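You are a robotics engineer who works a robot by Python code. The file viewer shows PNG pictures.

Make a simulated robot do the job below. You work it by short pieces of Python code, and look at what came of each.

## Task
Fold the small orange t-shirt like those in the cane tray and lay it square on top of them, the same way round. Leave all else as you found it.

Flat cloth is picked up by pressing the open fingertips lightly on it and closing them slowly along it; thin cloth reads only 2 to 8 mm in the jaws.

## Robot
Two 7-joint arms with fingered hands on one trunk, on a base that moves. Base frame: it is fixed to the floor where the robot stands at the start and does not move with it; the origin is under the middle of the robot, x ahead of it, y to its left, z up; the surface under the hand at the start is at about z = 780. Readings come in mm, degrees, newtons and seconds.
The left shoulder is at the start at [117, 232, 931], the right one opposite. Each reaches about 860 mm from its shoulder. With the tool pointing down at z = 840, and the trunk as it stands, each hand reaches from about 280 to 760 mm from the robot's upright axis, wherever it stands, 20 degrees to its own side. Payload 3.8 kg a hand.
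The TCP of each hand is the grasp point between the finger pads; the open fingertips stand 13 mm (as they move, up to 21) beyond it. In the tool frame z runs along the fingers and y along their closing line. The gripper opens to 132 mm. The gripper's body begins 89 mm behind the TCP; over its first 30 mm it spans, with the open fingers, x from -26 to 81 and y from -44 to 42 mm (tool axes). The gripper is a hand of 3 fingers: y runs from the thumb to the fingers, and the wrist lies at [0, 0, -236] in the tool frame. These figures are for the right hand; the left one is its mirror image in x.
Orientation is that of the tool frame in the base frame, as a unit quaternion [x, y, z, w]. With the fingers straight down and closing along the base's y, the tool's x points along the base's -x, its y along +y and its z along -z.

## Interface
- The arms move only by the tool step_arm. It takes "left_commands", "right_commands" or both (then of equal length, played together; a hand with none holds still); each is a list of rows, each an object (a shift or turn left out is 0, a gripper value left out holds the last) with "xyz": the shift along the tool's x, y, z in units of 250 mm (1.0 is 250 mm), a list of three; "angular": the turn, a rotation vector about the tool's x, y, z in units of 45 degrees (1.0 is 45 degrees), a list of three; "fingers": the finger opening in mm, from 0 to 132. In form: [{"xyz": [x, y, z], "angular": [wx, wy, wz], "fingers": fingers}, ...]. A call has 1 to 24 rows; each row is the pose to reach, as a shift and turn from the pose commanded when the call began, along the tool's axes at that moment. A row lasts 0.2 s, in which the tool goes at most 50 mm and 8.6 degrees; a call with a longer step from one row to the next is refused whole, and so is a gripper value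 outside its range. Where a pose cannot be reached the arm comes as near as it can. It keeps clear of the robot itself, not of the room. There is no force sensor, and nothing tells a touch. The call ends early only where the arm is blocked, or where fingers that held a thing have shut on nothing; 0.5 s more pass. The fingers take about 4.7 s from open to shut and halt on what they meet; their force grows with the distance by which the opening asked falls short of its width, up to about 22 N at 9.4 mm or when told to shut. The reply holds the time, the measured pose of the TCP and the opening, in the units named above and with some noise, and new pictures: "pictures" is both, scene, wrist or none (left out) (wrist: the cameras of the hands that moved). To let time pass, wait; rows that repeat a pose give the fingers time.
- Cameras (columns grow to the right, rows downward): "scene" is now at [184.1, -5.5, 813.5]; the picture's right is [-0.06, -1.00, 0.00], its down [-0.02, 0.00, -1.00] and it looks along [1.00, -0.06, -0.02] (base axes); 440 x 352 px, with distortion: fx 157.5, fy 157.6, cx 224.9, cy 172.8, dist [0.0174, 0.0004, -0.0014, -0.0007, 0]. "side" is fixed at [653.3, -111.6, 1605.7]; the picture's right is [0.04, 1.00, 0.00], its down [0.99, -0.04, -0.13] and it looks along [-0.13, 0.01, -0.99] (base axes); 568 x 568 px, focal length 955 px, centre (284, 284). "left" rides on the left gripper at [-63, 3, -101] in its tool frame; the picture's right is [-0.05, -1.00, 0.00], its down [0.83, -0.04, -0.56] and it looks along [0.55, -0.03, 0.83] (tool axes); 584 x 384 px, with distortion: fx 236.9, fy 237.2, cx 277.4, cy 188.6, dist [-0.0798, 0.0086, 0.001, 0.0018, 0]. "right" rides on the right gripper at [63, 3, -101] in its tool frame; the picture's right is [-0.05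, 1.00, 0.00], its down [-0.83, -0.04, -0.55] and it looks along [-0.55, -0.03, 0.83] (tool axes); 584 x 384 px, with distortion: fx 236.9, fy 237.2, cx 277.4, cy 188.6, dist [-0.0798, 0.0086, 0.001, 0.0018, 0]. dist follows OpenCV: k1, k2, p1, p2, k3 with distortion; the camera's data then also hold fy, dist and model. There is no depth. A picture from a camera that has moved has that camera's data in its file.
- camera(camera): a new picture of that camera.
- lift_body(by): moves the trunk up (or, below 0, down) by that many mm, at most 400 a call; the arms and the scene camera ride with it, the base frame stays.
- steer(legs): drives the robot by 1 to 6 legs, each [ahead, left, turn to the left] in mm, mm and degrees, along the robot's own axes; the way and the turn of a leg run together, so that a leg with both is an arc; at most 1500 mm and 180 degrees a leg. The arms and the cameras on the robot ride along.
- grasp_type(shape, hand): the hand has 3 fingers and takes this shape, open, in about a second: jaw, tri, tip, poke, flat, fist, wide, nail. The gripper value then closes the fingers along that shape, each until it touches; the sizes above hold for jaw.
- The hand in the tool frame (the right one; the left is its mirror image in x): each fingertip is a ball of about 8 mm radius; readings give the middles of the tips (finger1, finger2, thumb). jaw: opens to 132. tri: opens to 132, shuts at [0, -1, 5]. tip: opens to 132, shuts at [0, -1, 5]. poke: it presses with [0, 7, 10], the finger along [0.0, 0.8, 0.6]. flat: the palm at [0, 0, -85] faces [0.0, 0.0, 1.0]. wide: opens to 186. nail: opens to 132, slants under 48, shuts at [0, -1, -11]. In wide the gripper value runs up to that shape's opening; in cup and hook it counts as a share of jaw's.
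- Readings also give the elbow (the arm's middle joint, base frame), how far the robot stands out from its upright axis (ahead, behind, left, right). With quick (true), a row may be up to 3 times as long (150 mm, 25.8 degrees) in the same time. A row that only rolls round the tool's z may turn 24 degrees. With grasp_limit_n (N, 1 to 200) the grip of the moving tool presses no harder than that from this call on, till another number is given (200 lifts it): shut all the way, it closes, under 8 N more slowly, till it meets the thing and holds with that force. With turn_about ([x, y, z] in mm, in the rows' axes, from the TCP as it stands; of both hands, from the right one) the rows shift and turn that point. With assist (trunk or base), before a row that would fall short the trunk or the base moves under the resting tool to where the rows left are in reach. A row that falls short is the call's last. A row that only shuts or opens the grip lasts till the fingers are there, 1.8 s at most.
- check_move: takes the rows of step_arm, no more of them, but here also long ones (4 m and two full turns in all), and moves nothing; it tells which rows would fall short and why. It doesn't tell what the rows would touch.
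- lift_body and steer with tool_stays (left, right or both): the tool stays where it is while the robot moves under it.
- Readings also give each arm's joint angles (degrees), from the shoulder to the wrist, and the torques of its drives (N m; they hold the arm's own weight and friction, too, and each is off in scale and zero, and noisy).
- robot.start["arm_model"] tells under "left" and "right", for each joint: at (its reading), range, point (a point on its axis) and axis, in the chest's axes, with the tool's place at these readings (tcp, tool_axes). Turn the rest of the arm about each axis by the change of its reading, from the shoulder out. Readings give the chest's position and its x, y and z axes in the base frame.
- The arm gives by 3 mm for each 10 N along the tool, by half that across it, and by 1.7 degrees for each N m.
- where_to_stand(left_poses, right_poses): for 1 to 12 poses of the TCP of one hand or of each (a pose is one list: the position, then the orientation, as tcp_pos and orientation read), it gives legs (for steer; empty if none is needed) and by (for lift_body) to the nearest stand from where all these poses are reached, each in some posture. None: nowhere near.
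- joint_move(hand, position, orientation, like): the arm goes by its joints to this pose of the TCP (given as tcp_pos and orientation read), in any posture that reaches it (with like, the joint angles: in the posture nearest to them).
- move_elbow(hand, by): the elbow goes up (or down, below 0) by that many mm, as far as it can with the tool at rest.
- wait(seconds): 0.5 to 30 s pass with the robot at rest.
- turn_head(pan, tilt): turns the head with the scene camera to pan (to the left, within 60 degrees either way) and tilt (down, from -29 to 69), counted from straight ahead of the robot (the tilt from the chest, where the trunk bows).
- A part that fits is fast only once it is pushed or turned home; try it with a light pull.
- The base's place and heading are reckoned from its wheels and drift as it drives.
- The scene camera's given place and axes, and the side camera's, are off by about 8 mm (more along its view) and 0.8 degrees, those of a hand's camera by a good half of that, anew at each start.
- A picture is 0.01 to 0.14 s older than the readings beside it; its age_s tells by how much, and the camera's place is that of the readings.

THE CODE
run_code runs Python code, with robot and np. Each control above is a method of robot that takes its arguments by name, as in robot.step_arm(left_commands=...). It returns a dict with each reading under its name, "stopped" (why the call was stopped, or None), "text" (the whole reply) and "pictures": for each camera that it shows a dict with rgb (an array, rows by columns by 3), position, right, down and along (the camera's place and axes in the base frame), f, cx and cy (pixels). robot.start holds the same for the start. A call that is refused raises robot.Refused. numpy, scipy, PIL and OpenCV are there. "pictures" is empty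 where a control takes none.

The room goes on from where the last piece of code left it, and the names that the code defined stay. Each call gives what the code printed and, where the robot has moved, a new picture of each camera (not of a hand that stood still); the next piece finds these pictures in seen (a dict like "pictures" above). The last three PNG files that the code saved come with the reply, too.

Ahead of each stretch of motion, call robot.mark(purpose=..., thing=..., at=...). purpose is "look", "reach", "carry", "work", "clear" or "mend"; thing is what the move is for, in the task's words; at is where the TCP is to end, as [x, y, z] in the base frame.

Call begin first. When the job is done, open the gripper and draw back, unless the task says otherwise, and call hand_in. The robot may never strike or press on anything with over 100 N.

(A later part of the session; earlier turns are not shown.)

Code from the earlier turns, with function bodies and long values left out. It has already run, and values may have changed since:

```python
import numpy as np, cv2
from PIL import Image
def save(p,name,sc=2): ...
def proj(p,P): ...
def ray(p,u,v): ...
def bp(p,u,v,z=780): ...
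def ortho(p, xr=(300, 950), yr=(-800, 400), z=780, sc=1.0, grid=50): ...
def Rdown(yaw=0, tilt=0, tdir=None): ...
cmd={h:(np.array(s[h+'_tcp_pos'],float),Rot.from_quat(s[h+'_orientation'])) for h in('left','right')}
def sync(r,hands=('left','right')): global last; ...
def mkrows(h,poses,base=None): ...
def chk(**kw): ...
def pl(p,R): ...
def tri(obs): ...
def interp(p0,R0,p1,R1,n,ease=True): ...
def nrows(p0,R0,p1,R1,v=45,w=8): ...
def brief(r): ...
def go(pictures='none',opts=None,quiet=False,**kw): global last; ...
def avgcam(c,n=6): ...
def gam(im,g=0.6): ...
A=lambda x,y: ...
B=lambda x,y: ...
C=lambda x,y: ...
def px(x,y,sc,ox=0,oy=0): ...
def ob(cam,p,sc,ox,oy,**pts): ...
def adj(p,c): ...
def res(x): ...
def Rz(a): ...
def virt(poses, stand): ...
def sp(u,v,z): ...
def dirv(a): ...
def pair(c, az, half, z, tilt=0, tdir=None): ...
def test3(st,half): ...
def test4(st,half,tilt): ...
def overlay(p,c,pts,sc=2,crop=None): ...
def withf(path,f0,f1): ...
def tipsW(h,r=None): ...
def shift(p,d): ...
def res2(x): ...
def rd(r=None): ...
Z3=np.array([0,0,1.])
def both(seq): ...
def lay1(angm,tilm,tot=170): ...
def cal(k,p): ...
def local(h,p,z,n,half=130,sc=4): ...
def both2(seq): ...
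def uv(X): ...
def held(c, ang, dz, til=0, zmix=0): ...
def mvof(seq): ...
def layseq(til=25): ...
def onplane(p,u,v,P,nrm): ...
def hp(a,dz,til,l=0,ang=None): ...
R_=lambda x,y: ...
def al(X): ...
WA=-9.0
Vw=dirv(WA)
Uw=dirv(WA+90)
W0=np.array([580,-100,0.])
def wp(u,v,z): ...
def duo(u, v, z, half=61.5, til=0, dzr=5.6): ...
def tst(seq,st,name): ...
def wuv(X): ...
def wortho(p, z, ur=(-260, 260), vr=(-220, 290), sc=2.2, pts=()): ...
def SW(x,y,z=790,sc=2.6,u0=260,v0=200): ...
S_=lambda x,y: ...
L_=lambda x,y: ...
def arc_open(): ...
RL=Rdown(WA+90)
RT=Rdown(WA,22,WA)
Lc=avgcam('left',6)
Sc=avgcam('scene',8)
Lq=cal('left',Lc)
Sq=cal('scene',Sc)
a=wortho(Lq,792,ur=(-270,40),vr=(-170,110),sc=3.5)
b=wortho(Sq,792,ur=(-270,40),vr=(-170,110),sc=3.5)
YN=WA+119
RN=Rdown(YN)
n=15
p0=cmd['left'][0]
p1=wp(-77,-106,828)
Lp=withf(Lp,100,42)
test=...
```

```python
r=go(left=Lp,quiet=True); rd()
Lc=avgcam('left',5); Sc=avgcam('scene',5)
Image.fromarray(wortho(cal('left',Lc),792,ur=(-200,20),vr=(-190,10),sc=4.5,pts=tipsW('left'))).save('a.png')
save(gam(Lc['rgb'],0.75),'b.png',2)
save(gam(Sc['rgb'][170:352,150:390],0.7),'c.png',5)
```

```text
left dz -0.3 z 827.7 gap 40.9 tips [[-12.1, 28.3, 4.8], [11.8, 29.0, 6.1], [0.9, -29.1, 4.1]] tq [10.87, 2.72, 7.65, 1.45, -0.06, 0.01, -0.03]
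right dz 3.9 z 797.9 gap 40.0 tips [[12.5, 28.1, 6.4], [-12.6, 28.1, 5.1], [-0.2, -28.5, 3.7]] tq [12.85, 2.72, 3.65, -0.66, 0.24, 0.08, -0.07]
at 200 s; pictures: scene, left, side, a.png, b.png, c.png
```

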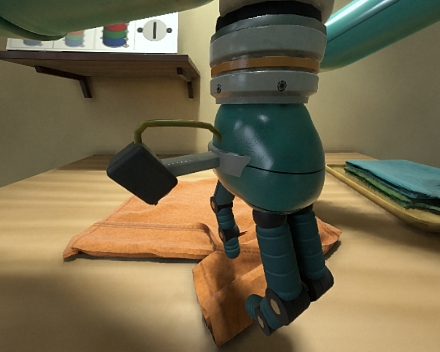

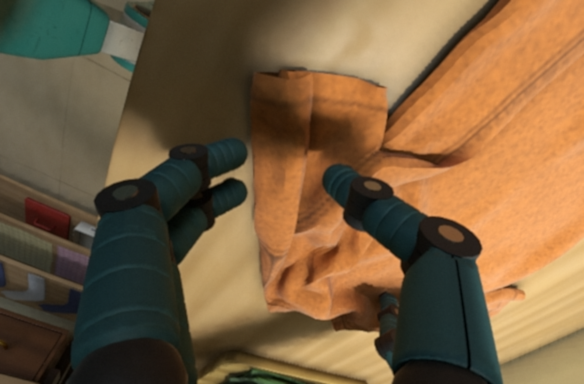

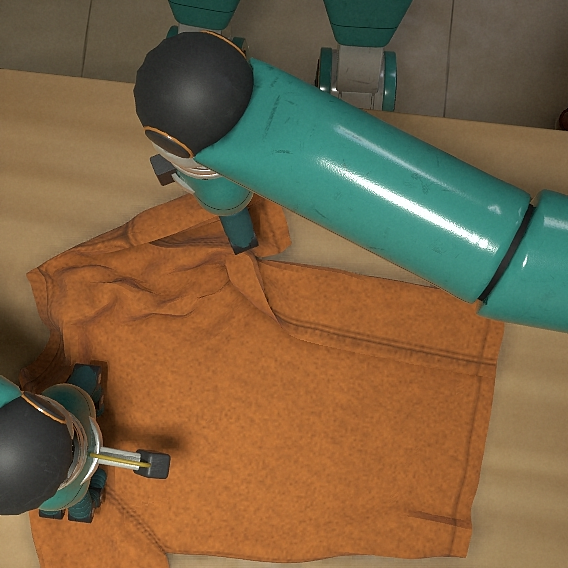

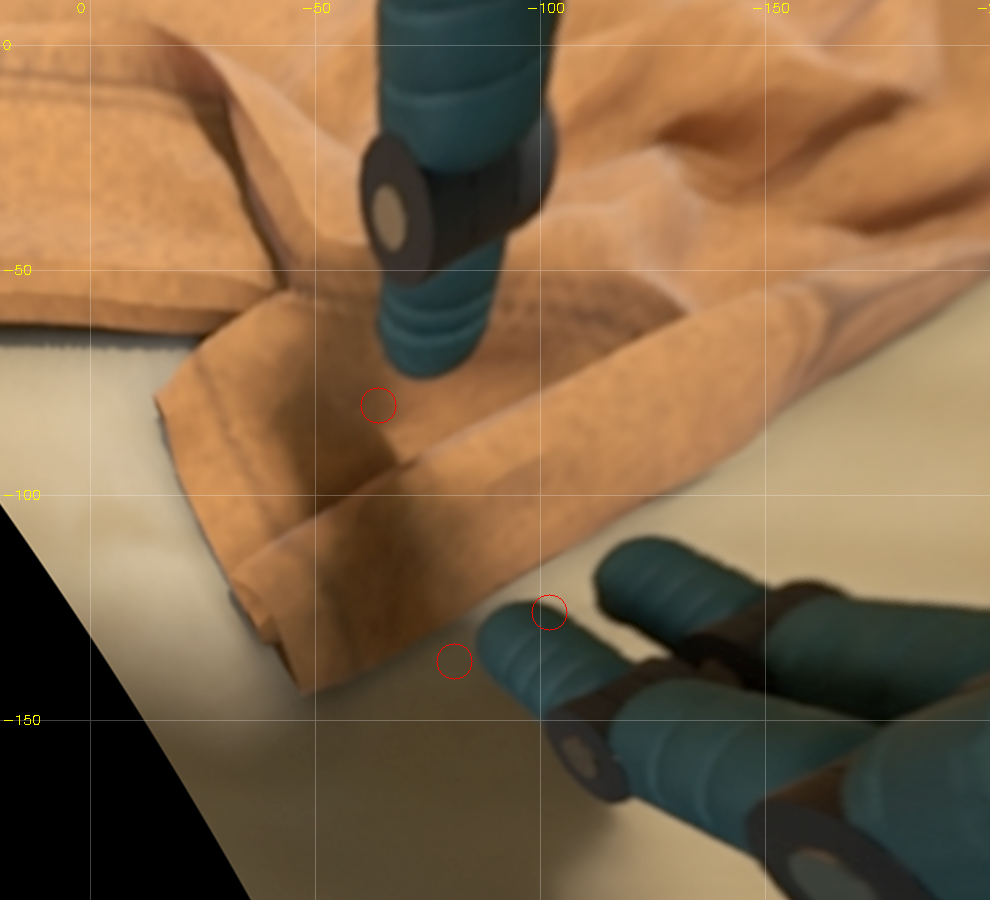

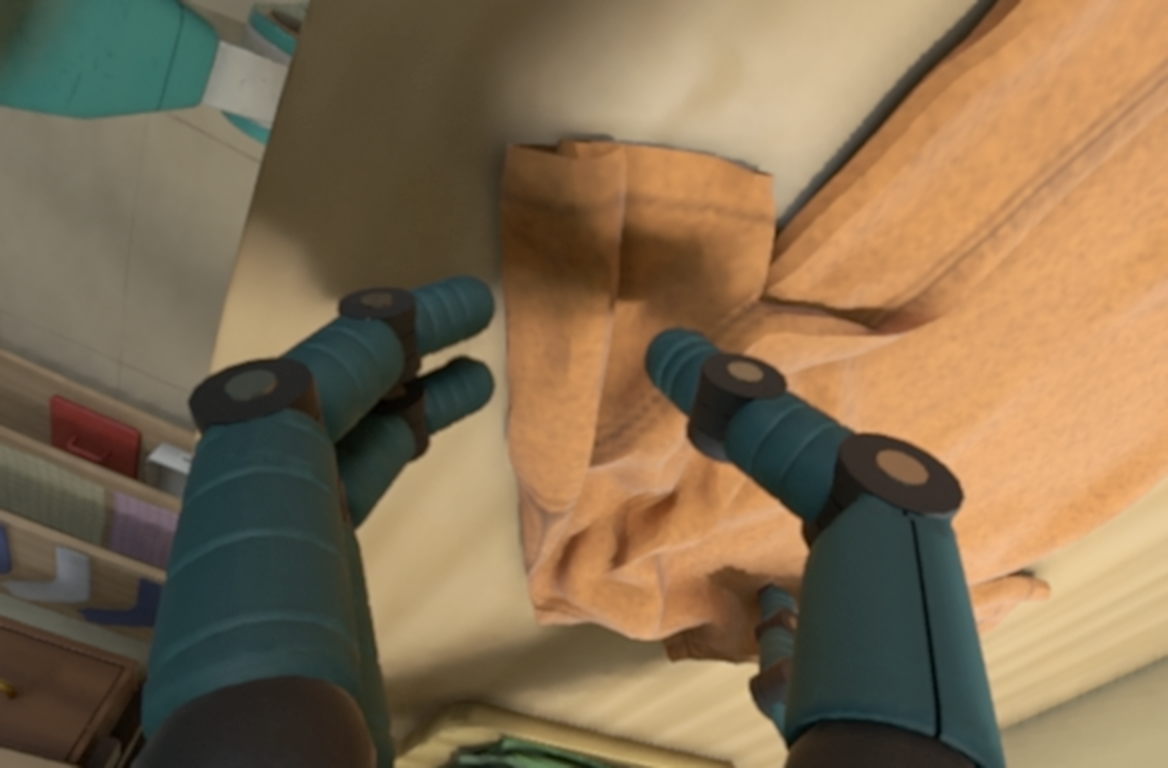

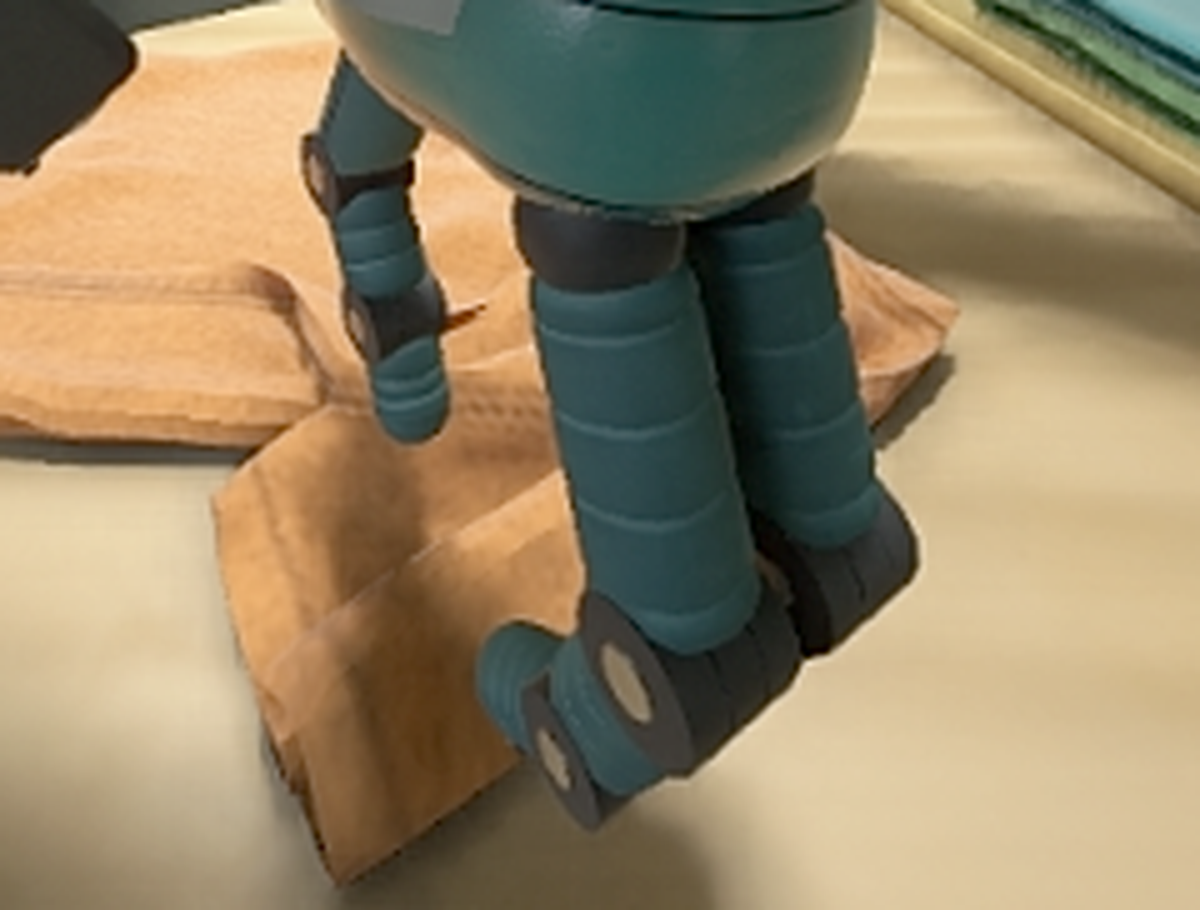

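```python
pp=wp(-78,-108,791)
path=interp(cmd['left'][0],RN,wp(-78,-108,800),RN,3)+interp(wp(-78,-108,800),RN,pp,RN,2)+[(pp,RN)]
r=go(left=withf(path,42,42),quiet=True); rd()
r=go(left=[(pp,RN,f) for f in list(np.linspace(38,0,10))+[0,0]],quiet=True); rd()
Lc=avgcam('left',3); save(gam(Lc['rgb'],0.75),'b.png',2)
```

```text
left dz 1.0 z 792.0 gap 42.8 tips [[-12.1, 28.3, 4.8], [11.7, 28.7, 4.5], [0.0, -29.4, 4.7]] tq [9.38, 3.14, 6.66, 1.68, -0.11, 0.03, -0.01]
right dz 3.9 z 797.9 gap 38.6 tips [[11.6, 28.1, 5.9], [-12.6, 28.1, 5.1], [-0.2, -28.5, 3.7]] tq [13.4, 3.08, 3.74, -0.64, 0.19, 0.1, -0.07]
left dz 0.5 z 791.5 gap 7.3 tips [[-12.0, 8.4, 4.4], [11.8, 7.5, 4.2], [-0.3, -5.9, 1.0]] tq [9.74, 2.07, 7.5, 1.89, -0.09, 0.0, -0.07]
right dz 3.9 z 797.9 gap 40.0 tips [[11.6, 28.1, 5.9], [-12.6, 28.1, 5.1], [-0.2, -28.5, 3.7]] tq [13.53, 3.34, 3.62, -0.27, 0.12, 0.21, -0.01]
at 204 s; pictures: scene, left, side, b.png
```

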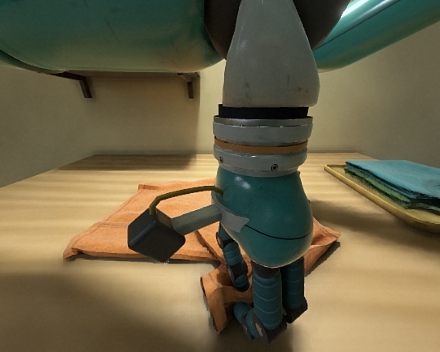

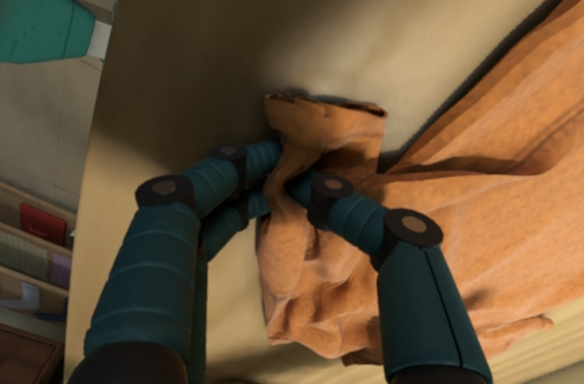

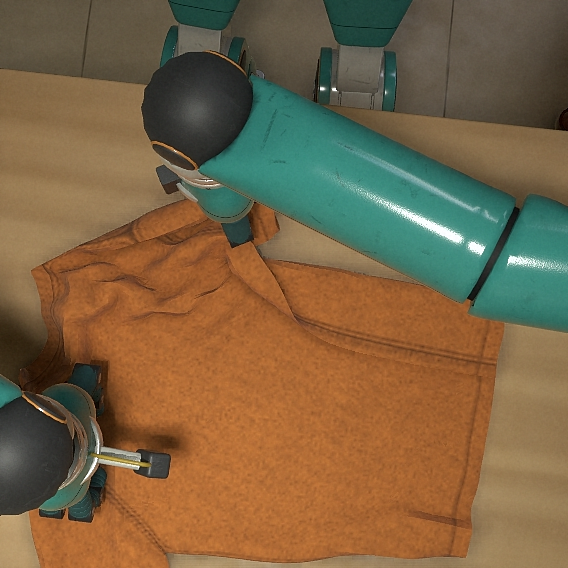

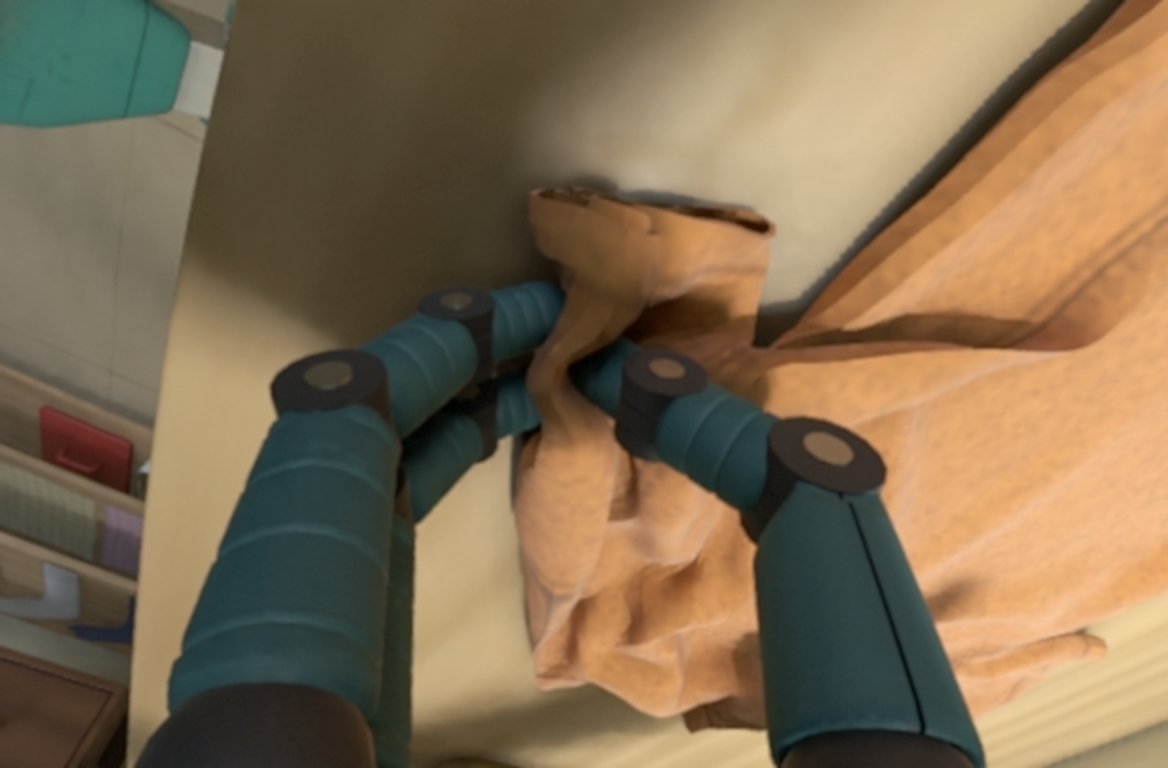

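```python
robot.mark(purpose='mend',thing='orange t-shirt near sleeve',at=[float(x) for x in wp(-122,-180,845)])
n=10
Lp=interp(cmd['left'][0],RN,wp(-122,-180,845),Rdown(WA+150),n)
Lp=[(np.array([q[0][0],q[0][1],791+54*np.sin(np.pi/2*(i+1)/n)]),q[1],0) for i,q in enumerate(Lp)]
t=chk(left=Lp); print(t)
if 'every row' in t:
    r=go(left=Lp,quiet=False); rd()
    Lc=avgcam('left',3); save(gam(Lc['rgb'],0.75),'b.png',2)
    S=avgcam('side',4)
    Image.fromarray(wortho(cal('side',S),783,ur=(-290,240),vr=(-220,240),sc=2.2)).save('a.png')
```

```text
left hand would fall short: row 8, 9, 10 (row 8: the arm would meet the robot's body; short by 4.0 mm and 1.0 degrees; the last pose is in reach with the trunk moved by 50.0 mm; with assist the robot looks for a place from which the rows are in reach)
left fingertips at the last pose, as now bent (base frame): [[368.0, -192.0, 841.0], [387.0, -206.0, 841.0], [387.0, -188.0, 844.0]]
at 204 s; pictures: scene, side
```

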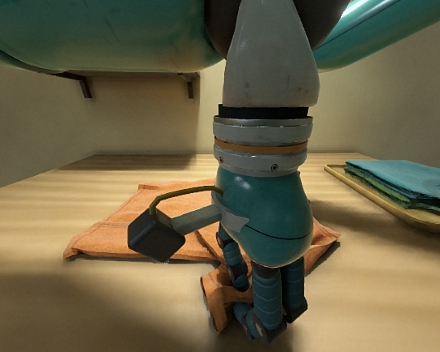

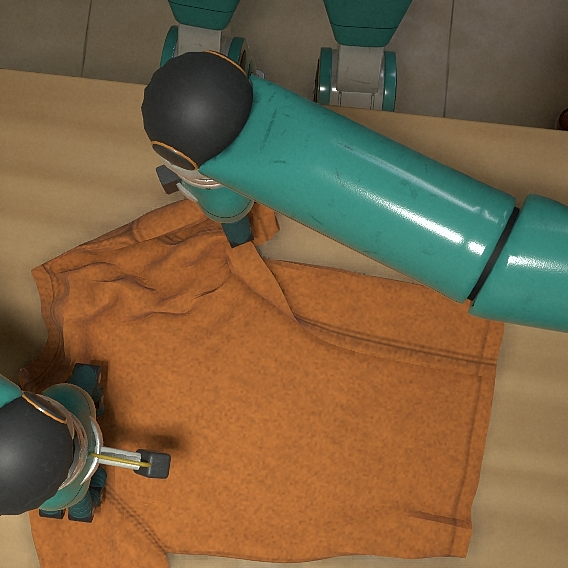

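```python
for til in (15,22,30):
    n=10
    RN2=Rdown(WA+148,til,WA+150)
    Lp=interp(cmd['left'][0],RN,wp(-122,-182,845),RN2,n)
    Lp=[(np.array([q[0][0],q[0][1],791+54*np.sin(np.pi/2*(i+1)/n)]),q[1],0) for i,q in enumerate(Lp)]
    t=chk(left=Lp); print(til,t)
    if 'every row' in t: break
if 'every row' in t:
    r=go(left=Lp,quiet=False); rd()
    Lc=avgcam('left',3); save(gam(Lc['rgb'],0.75),'b.png',2)
    S=avgcam('side',4)
    Image.fromarray(wortho(cal('side',S),783,ur=(-290,240),vr=(-220,240),sc=2.2)).save('a.png')
```

```text
15 every row is in reach
left fingertips at the last pose, as now bent (base frame): [[366.0, -191.0, 844.0], [384.0, -205.0, 838.0], [385.0, -188.0, 844.0]]
t 206.7 stopped None
left [381.0, -191.6, 844.3] cmd [ 381.2 -192.   845. ] gap 6.4 q [112.7, 19.5, -84.5, 111.6, -78.1, 81.8, 171.5] elb [571.9, 26.1, 1125.1]
right [671.4, -276.0, 798.0] cmd [ 671.5 -276.5  794. ] gap 39.8 q [110.6, 46.3, -98.7, 87.2, 97.0, -66.6, 62.6] elb [482.0, -479.2, 1147.1]
chest [182.3, -96.6, 1116.3] base [154.6, -90.2, -8.7]
["left joints allow a turn about the tool's z of: [340.0, 0.0]"]
left dz -0.7 z 844.3 gap 6.4 tips [[-11.6, 8.6, 3.9], [11.8, 7.5, 4.2], [-0.3, -5.9, 1.0]] tq [10.56, 3.11, 8.41, 1.36, 0.7, -0.26, 0.0]
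right dz 4.0 z 798.0 gap 39.8 tips [[11.9, 26.5, 4.4], [-12.6, 28.1, 5.1], [-0.4, -30.4, 4.1]] tq [13.67, 3.29, 3.66, -0.64, -0.08, 0.34, 0.0]
at 208 s; pictures: scene, left, side, b.png, a.png
```

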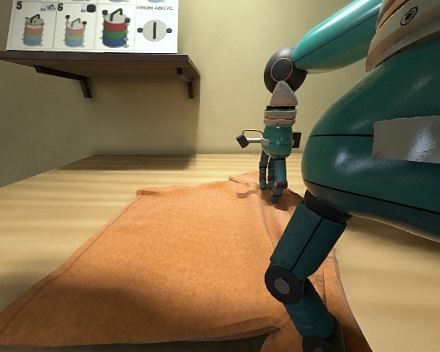

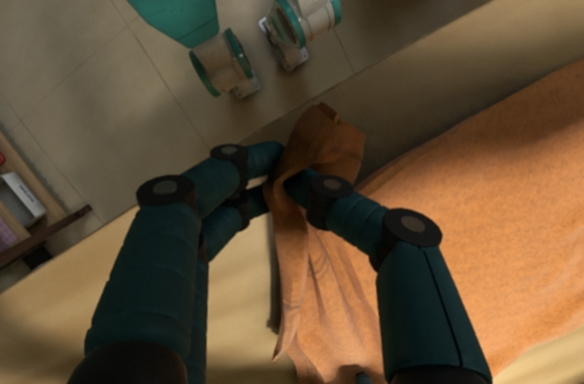

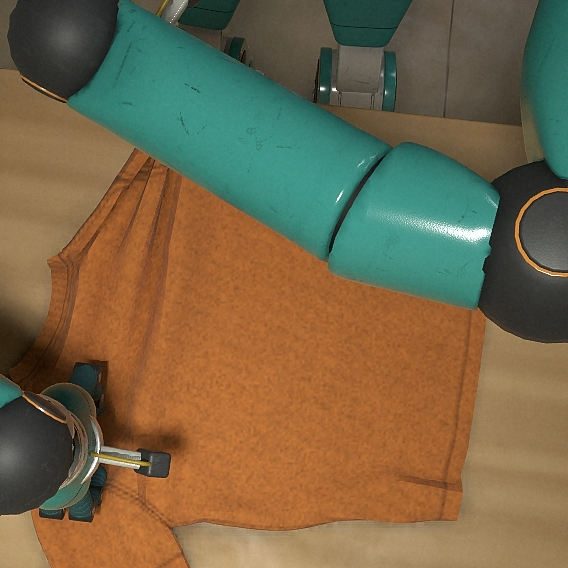

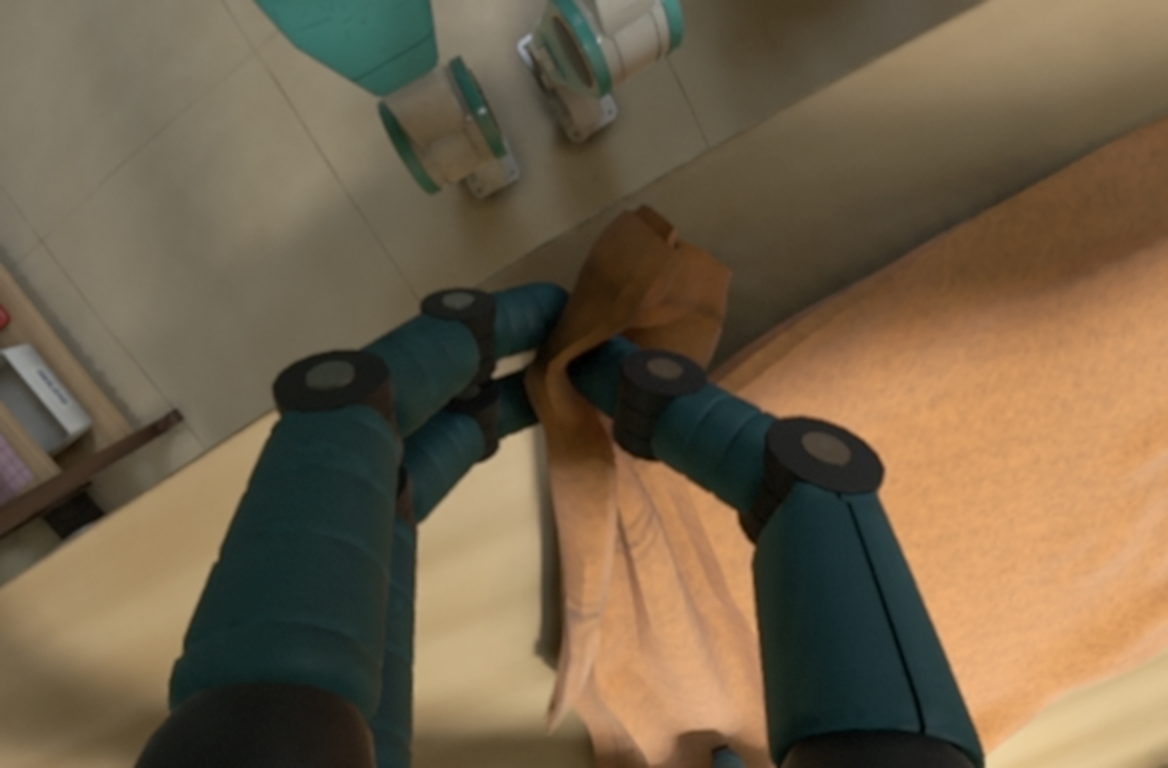

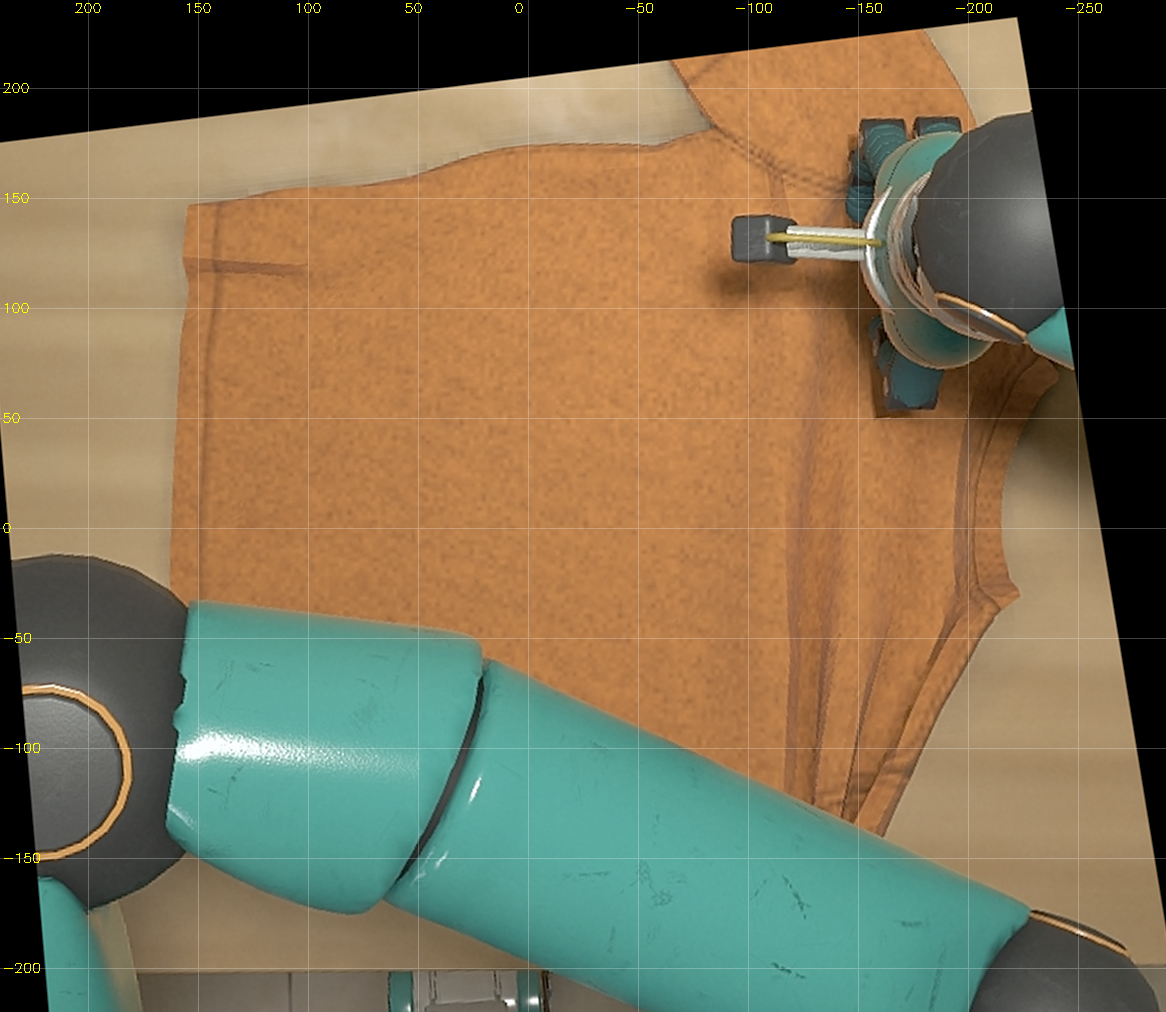

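```python
robot.mark(purpose='mend',thing='orange t-shirt near sleeve',at=[float(x) for x in wp(-150,-187,799)])
RN3=Rdown(WA+152,14,WA+152)
Lp=withf(interp(cmd['left'][0],cmd['left'][1],wp(-150,-187,799),RN3,6),0,0)
d=-(Uw*np.cos(np.radians(28))+Vw*np.sin(np.radians(28)))*1.0   # toward the sleeve's top edge
d=dirv(WA+242)
print(wuv(W0+100*d))
n=8
rel=[(wp(-150,-187,799)+d*(17*(i+1)/n),RN3,8+36*(i+1)/n) for i in range(n)]
rel+=[(wp(-150,-187,799)+d*(17+8*(i+1))+Z3*z,RN3,44) for i,z in enumerate([0,3,12,28,50])]
t=chk(left=Lp+rel); print(t)
```

```text
[-88. -47.   0.]
every row is in reach
left fingertips at the last pose, as now bent (base frame): [[323.0, -263.0, 848.0], [341.0, -277.0, 842.0], [341.0, -260.0, 848.0]]
at 208 s; pictures: scene, side
```

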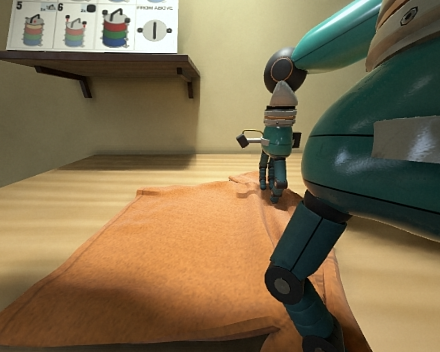

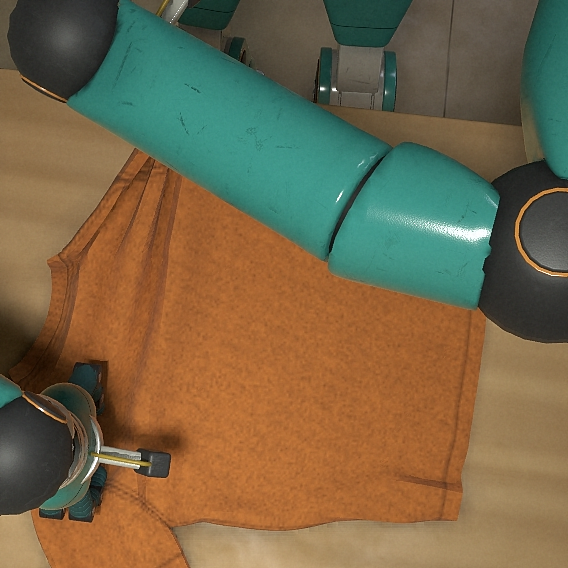

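```python
r=go(left=Lp+rel,quiet=True); rd()
Lc=avgcam('left',3); save(gam(Lc['rgb'],0.6),'b.png',2)
Image.fromarray(wortho(cal('left',Lc),784,ur=(-290,60),vr=(-270,40),sc=3,pts=tipsW('left'))).save('a.png')
```

```text
left dz -0.1 z 848.9 gap 43.1 tips [[-11.8, 29.5, 5.0], [11.3, 29.8, 4.5], [0.9, -31.0, 3.8]] tq [9.03, 5.46, 7.43, -0.91, -0.01, 0.01, 0.03]
right dz 3.3 z 797.3 gap 36.7 tips [[12.7, 24.1, 4.8], [-12.5, 26.0, 5.2], [0.4, -27.8, 4.3]] tq [14.38, 3.93, 3.88, -0.57, 0.07, -0.05, 0.02]
at 212 s; pictures: scene, right, left, side, b.png, a.png
```

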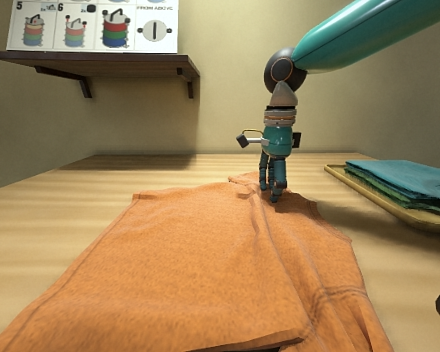

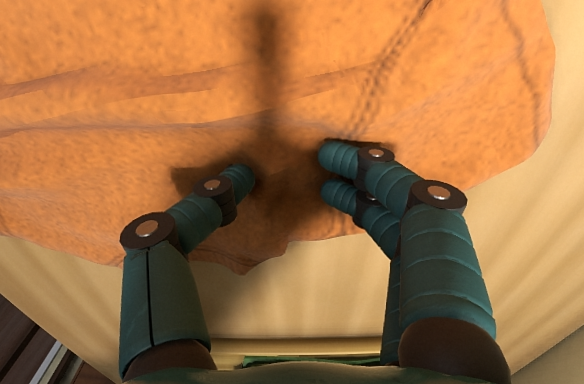

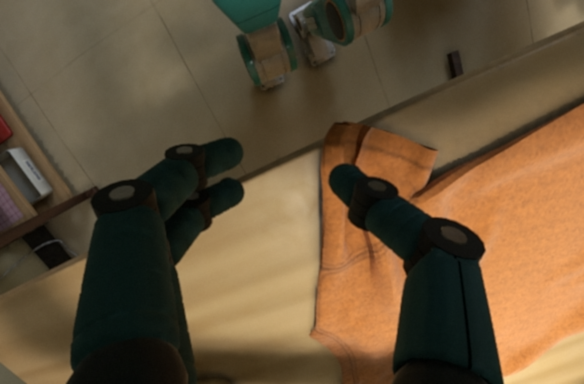

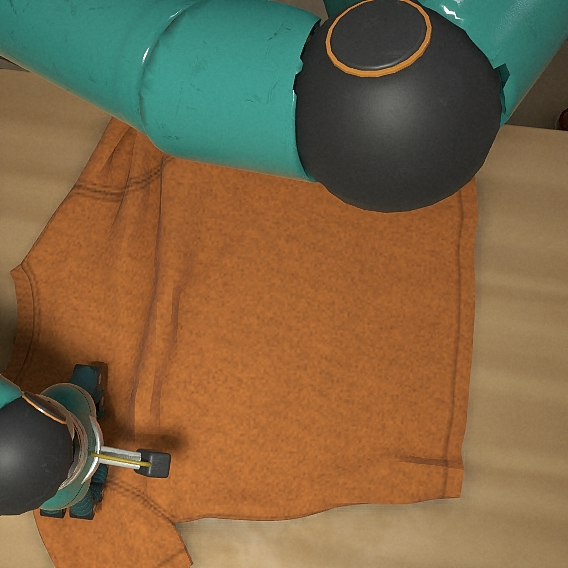

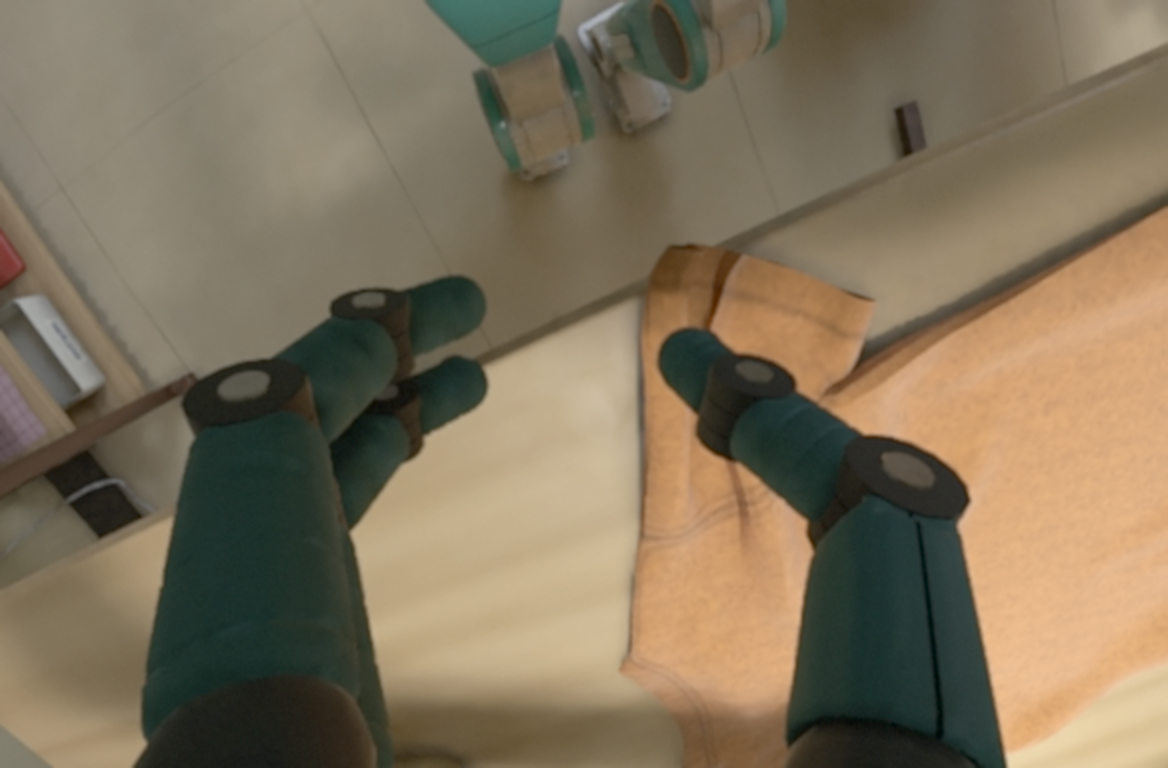

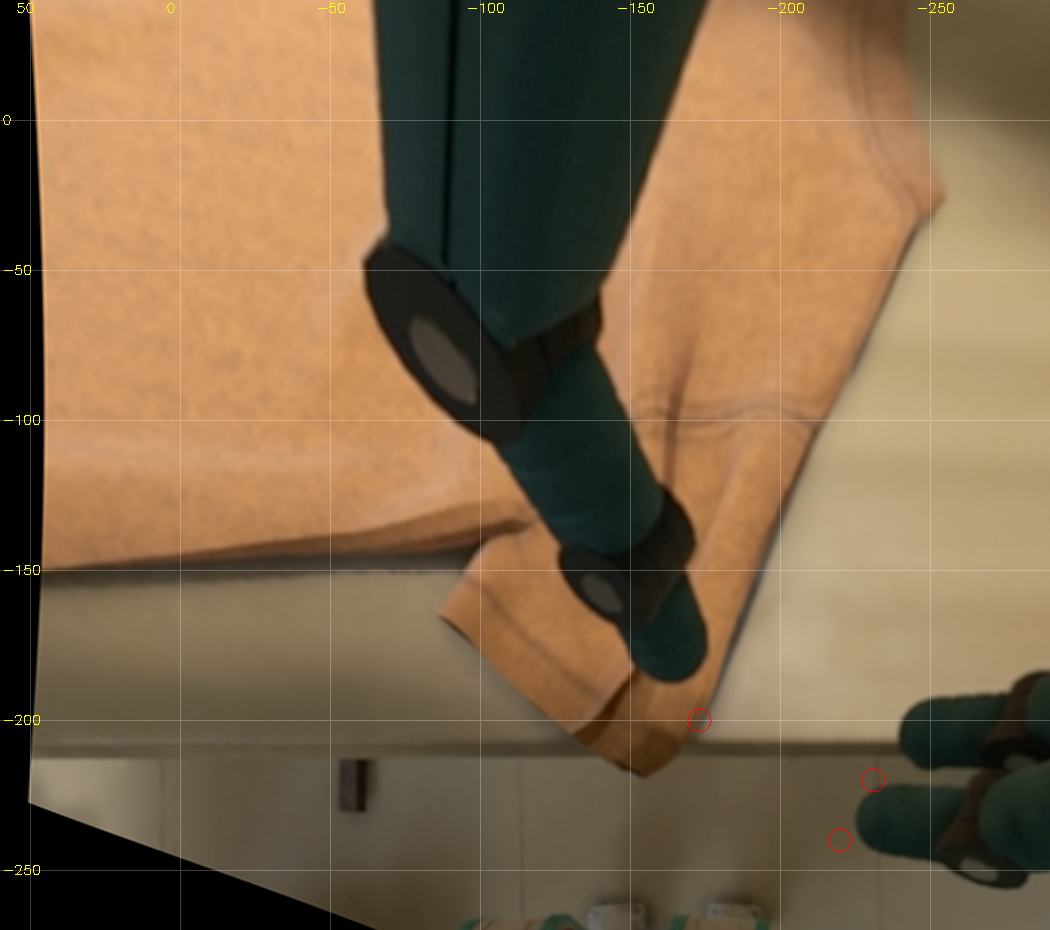

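```python
S=avgcam('side',4); Sq=cal('side',S)
print('far hem corner',wuv(bp(Sq,461,497,783)),'near',wuv(bp(Sq,476,190,783)))
robot.mark(purpose='reach',thing='orange t-shirt far hem corner',at=[float(x) for x in wp(130,95,791)])
n=15
p0,R0=cmd['left']; p1=wp(130,95,822)
Lp=interp(p0,R0,p1,RL,n)
Lp=[(q[0]+Z3*35*np.sin(np.pi*(i+1)/n),q[1]) for i,q in enumerate(Lp)]
Lp=withf(Lp,44,38)
t=chk(left=Lp); print(t)
if 'every row' in t:
    r=go(left=Lp,quiet=False)
    Lc=avgcam('left',4); S=avgcam('side',4)
    Image.fromarray(wortho(cal('side',S),783,ur=(-290,240),vr=(-240,240),sc=2.2)).save('a.png')
    Image.fromarray(wortho(cal('left',Lc),783,ur=(20,200),vr=(0,180),sc=5,pts=tipsW('left'))).save('b.png')
```

```text
far hem corner [156. 127. 783.] near [ 143. -139.  783.]
every row is in reach
left fingertips at the last pose, as now bent (base frame): [[666.0, 30.0, 817.0], [663.0, 6.0, 817.0], [725.0, 8.0, 819.0]]
t 215.6 stopped None
left [693.7, 14.2, 822.4] cmd [694.2  13.5 822. ] gap 38.4 q [112.0, 62.1, -100.5, 99.1, -82.6, 66.2, 58.1] elb [558.9, 254.8, 1173.9]
right [671.5, -275.9, 797.4] cmd [ 671.5 -276.5  794. ] gap 36.7 q [110.6, 46.5, -98.6, 87.3, 97.1, -66.7, 62.4] elb [482.0, -479.2, 1147.1]
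chest [182.9, -96.6, 1115.5] base [154.6, -90.1, -8.7]
["left joints allow a turn about the tool's z of: [230.0, -110.0]"]
at 216 s; pictures: scene, left, side, a.png, b.png
```

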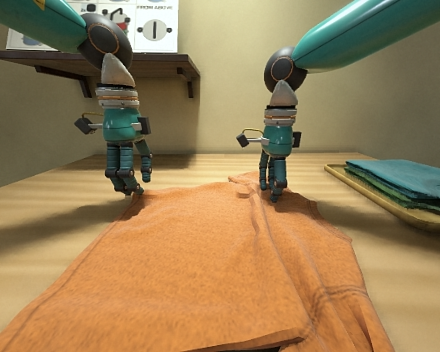

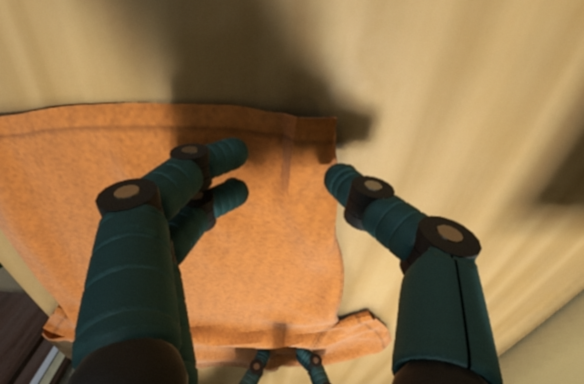

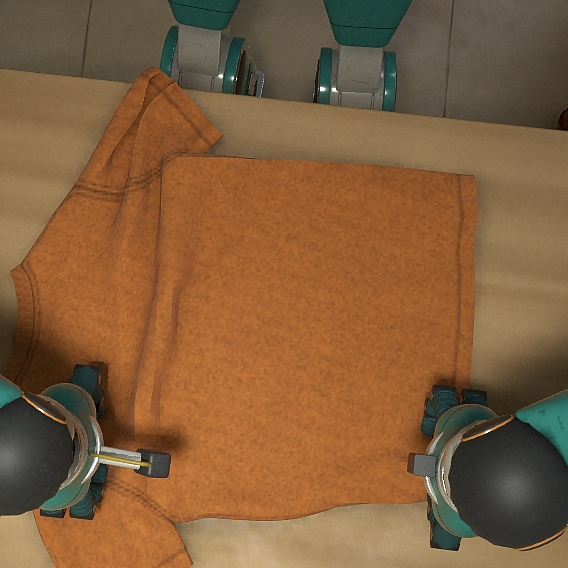

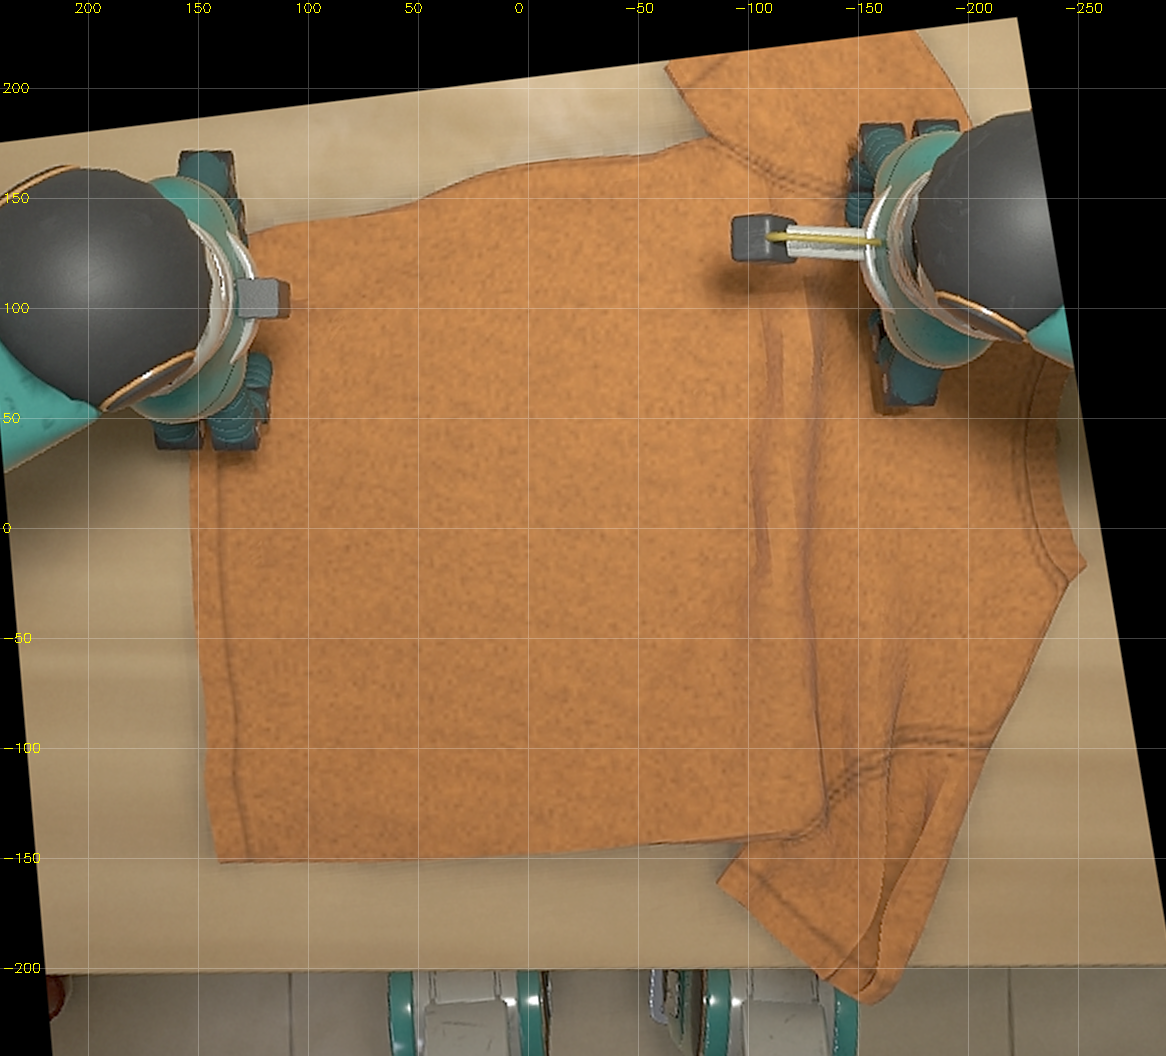

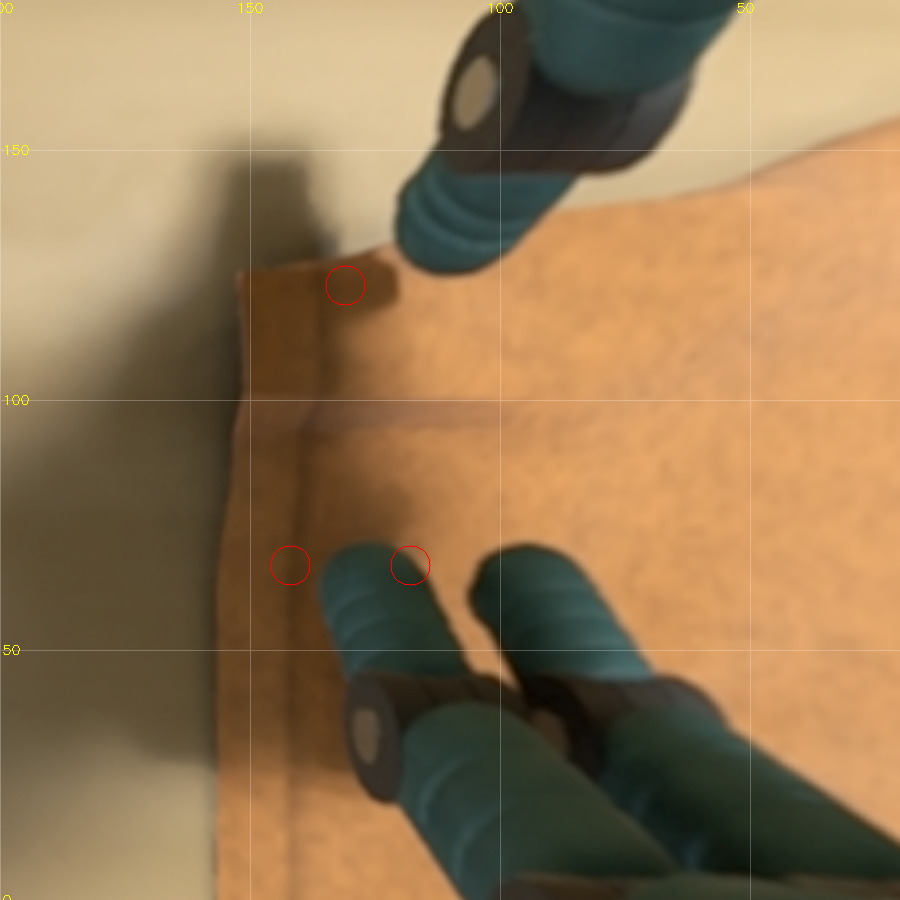

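```python
S0=robot.start['pictures']['side']
Image.fromarray(wortho(cal('side',S0),783,ur=(-290,290),vr=(-240,240),sc=2)).save('a.png')
Lc=avgcam('left',10); Sc=avgcam('scene',10)
save(gam(Lc['rgb'][80:220,200:400],0.55),'b.png',6)
save(gam(Sc['rgb'][160:240,100:260],0.8),'c.png',8)
```

```text
at 216 s; pictures: a.png, b.png, c.png
```

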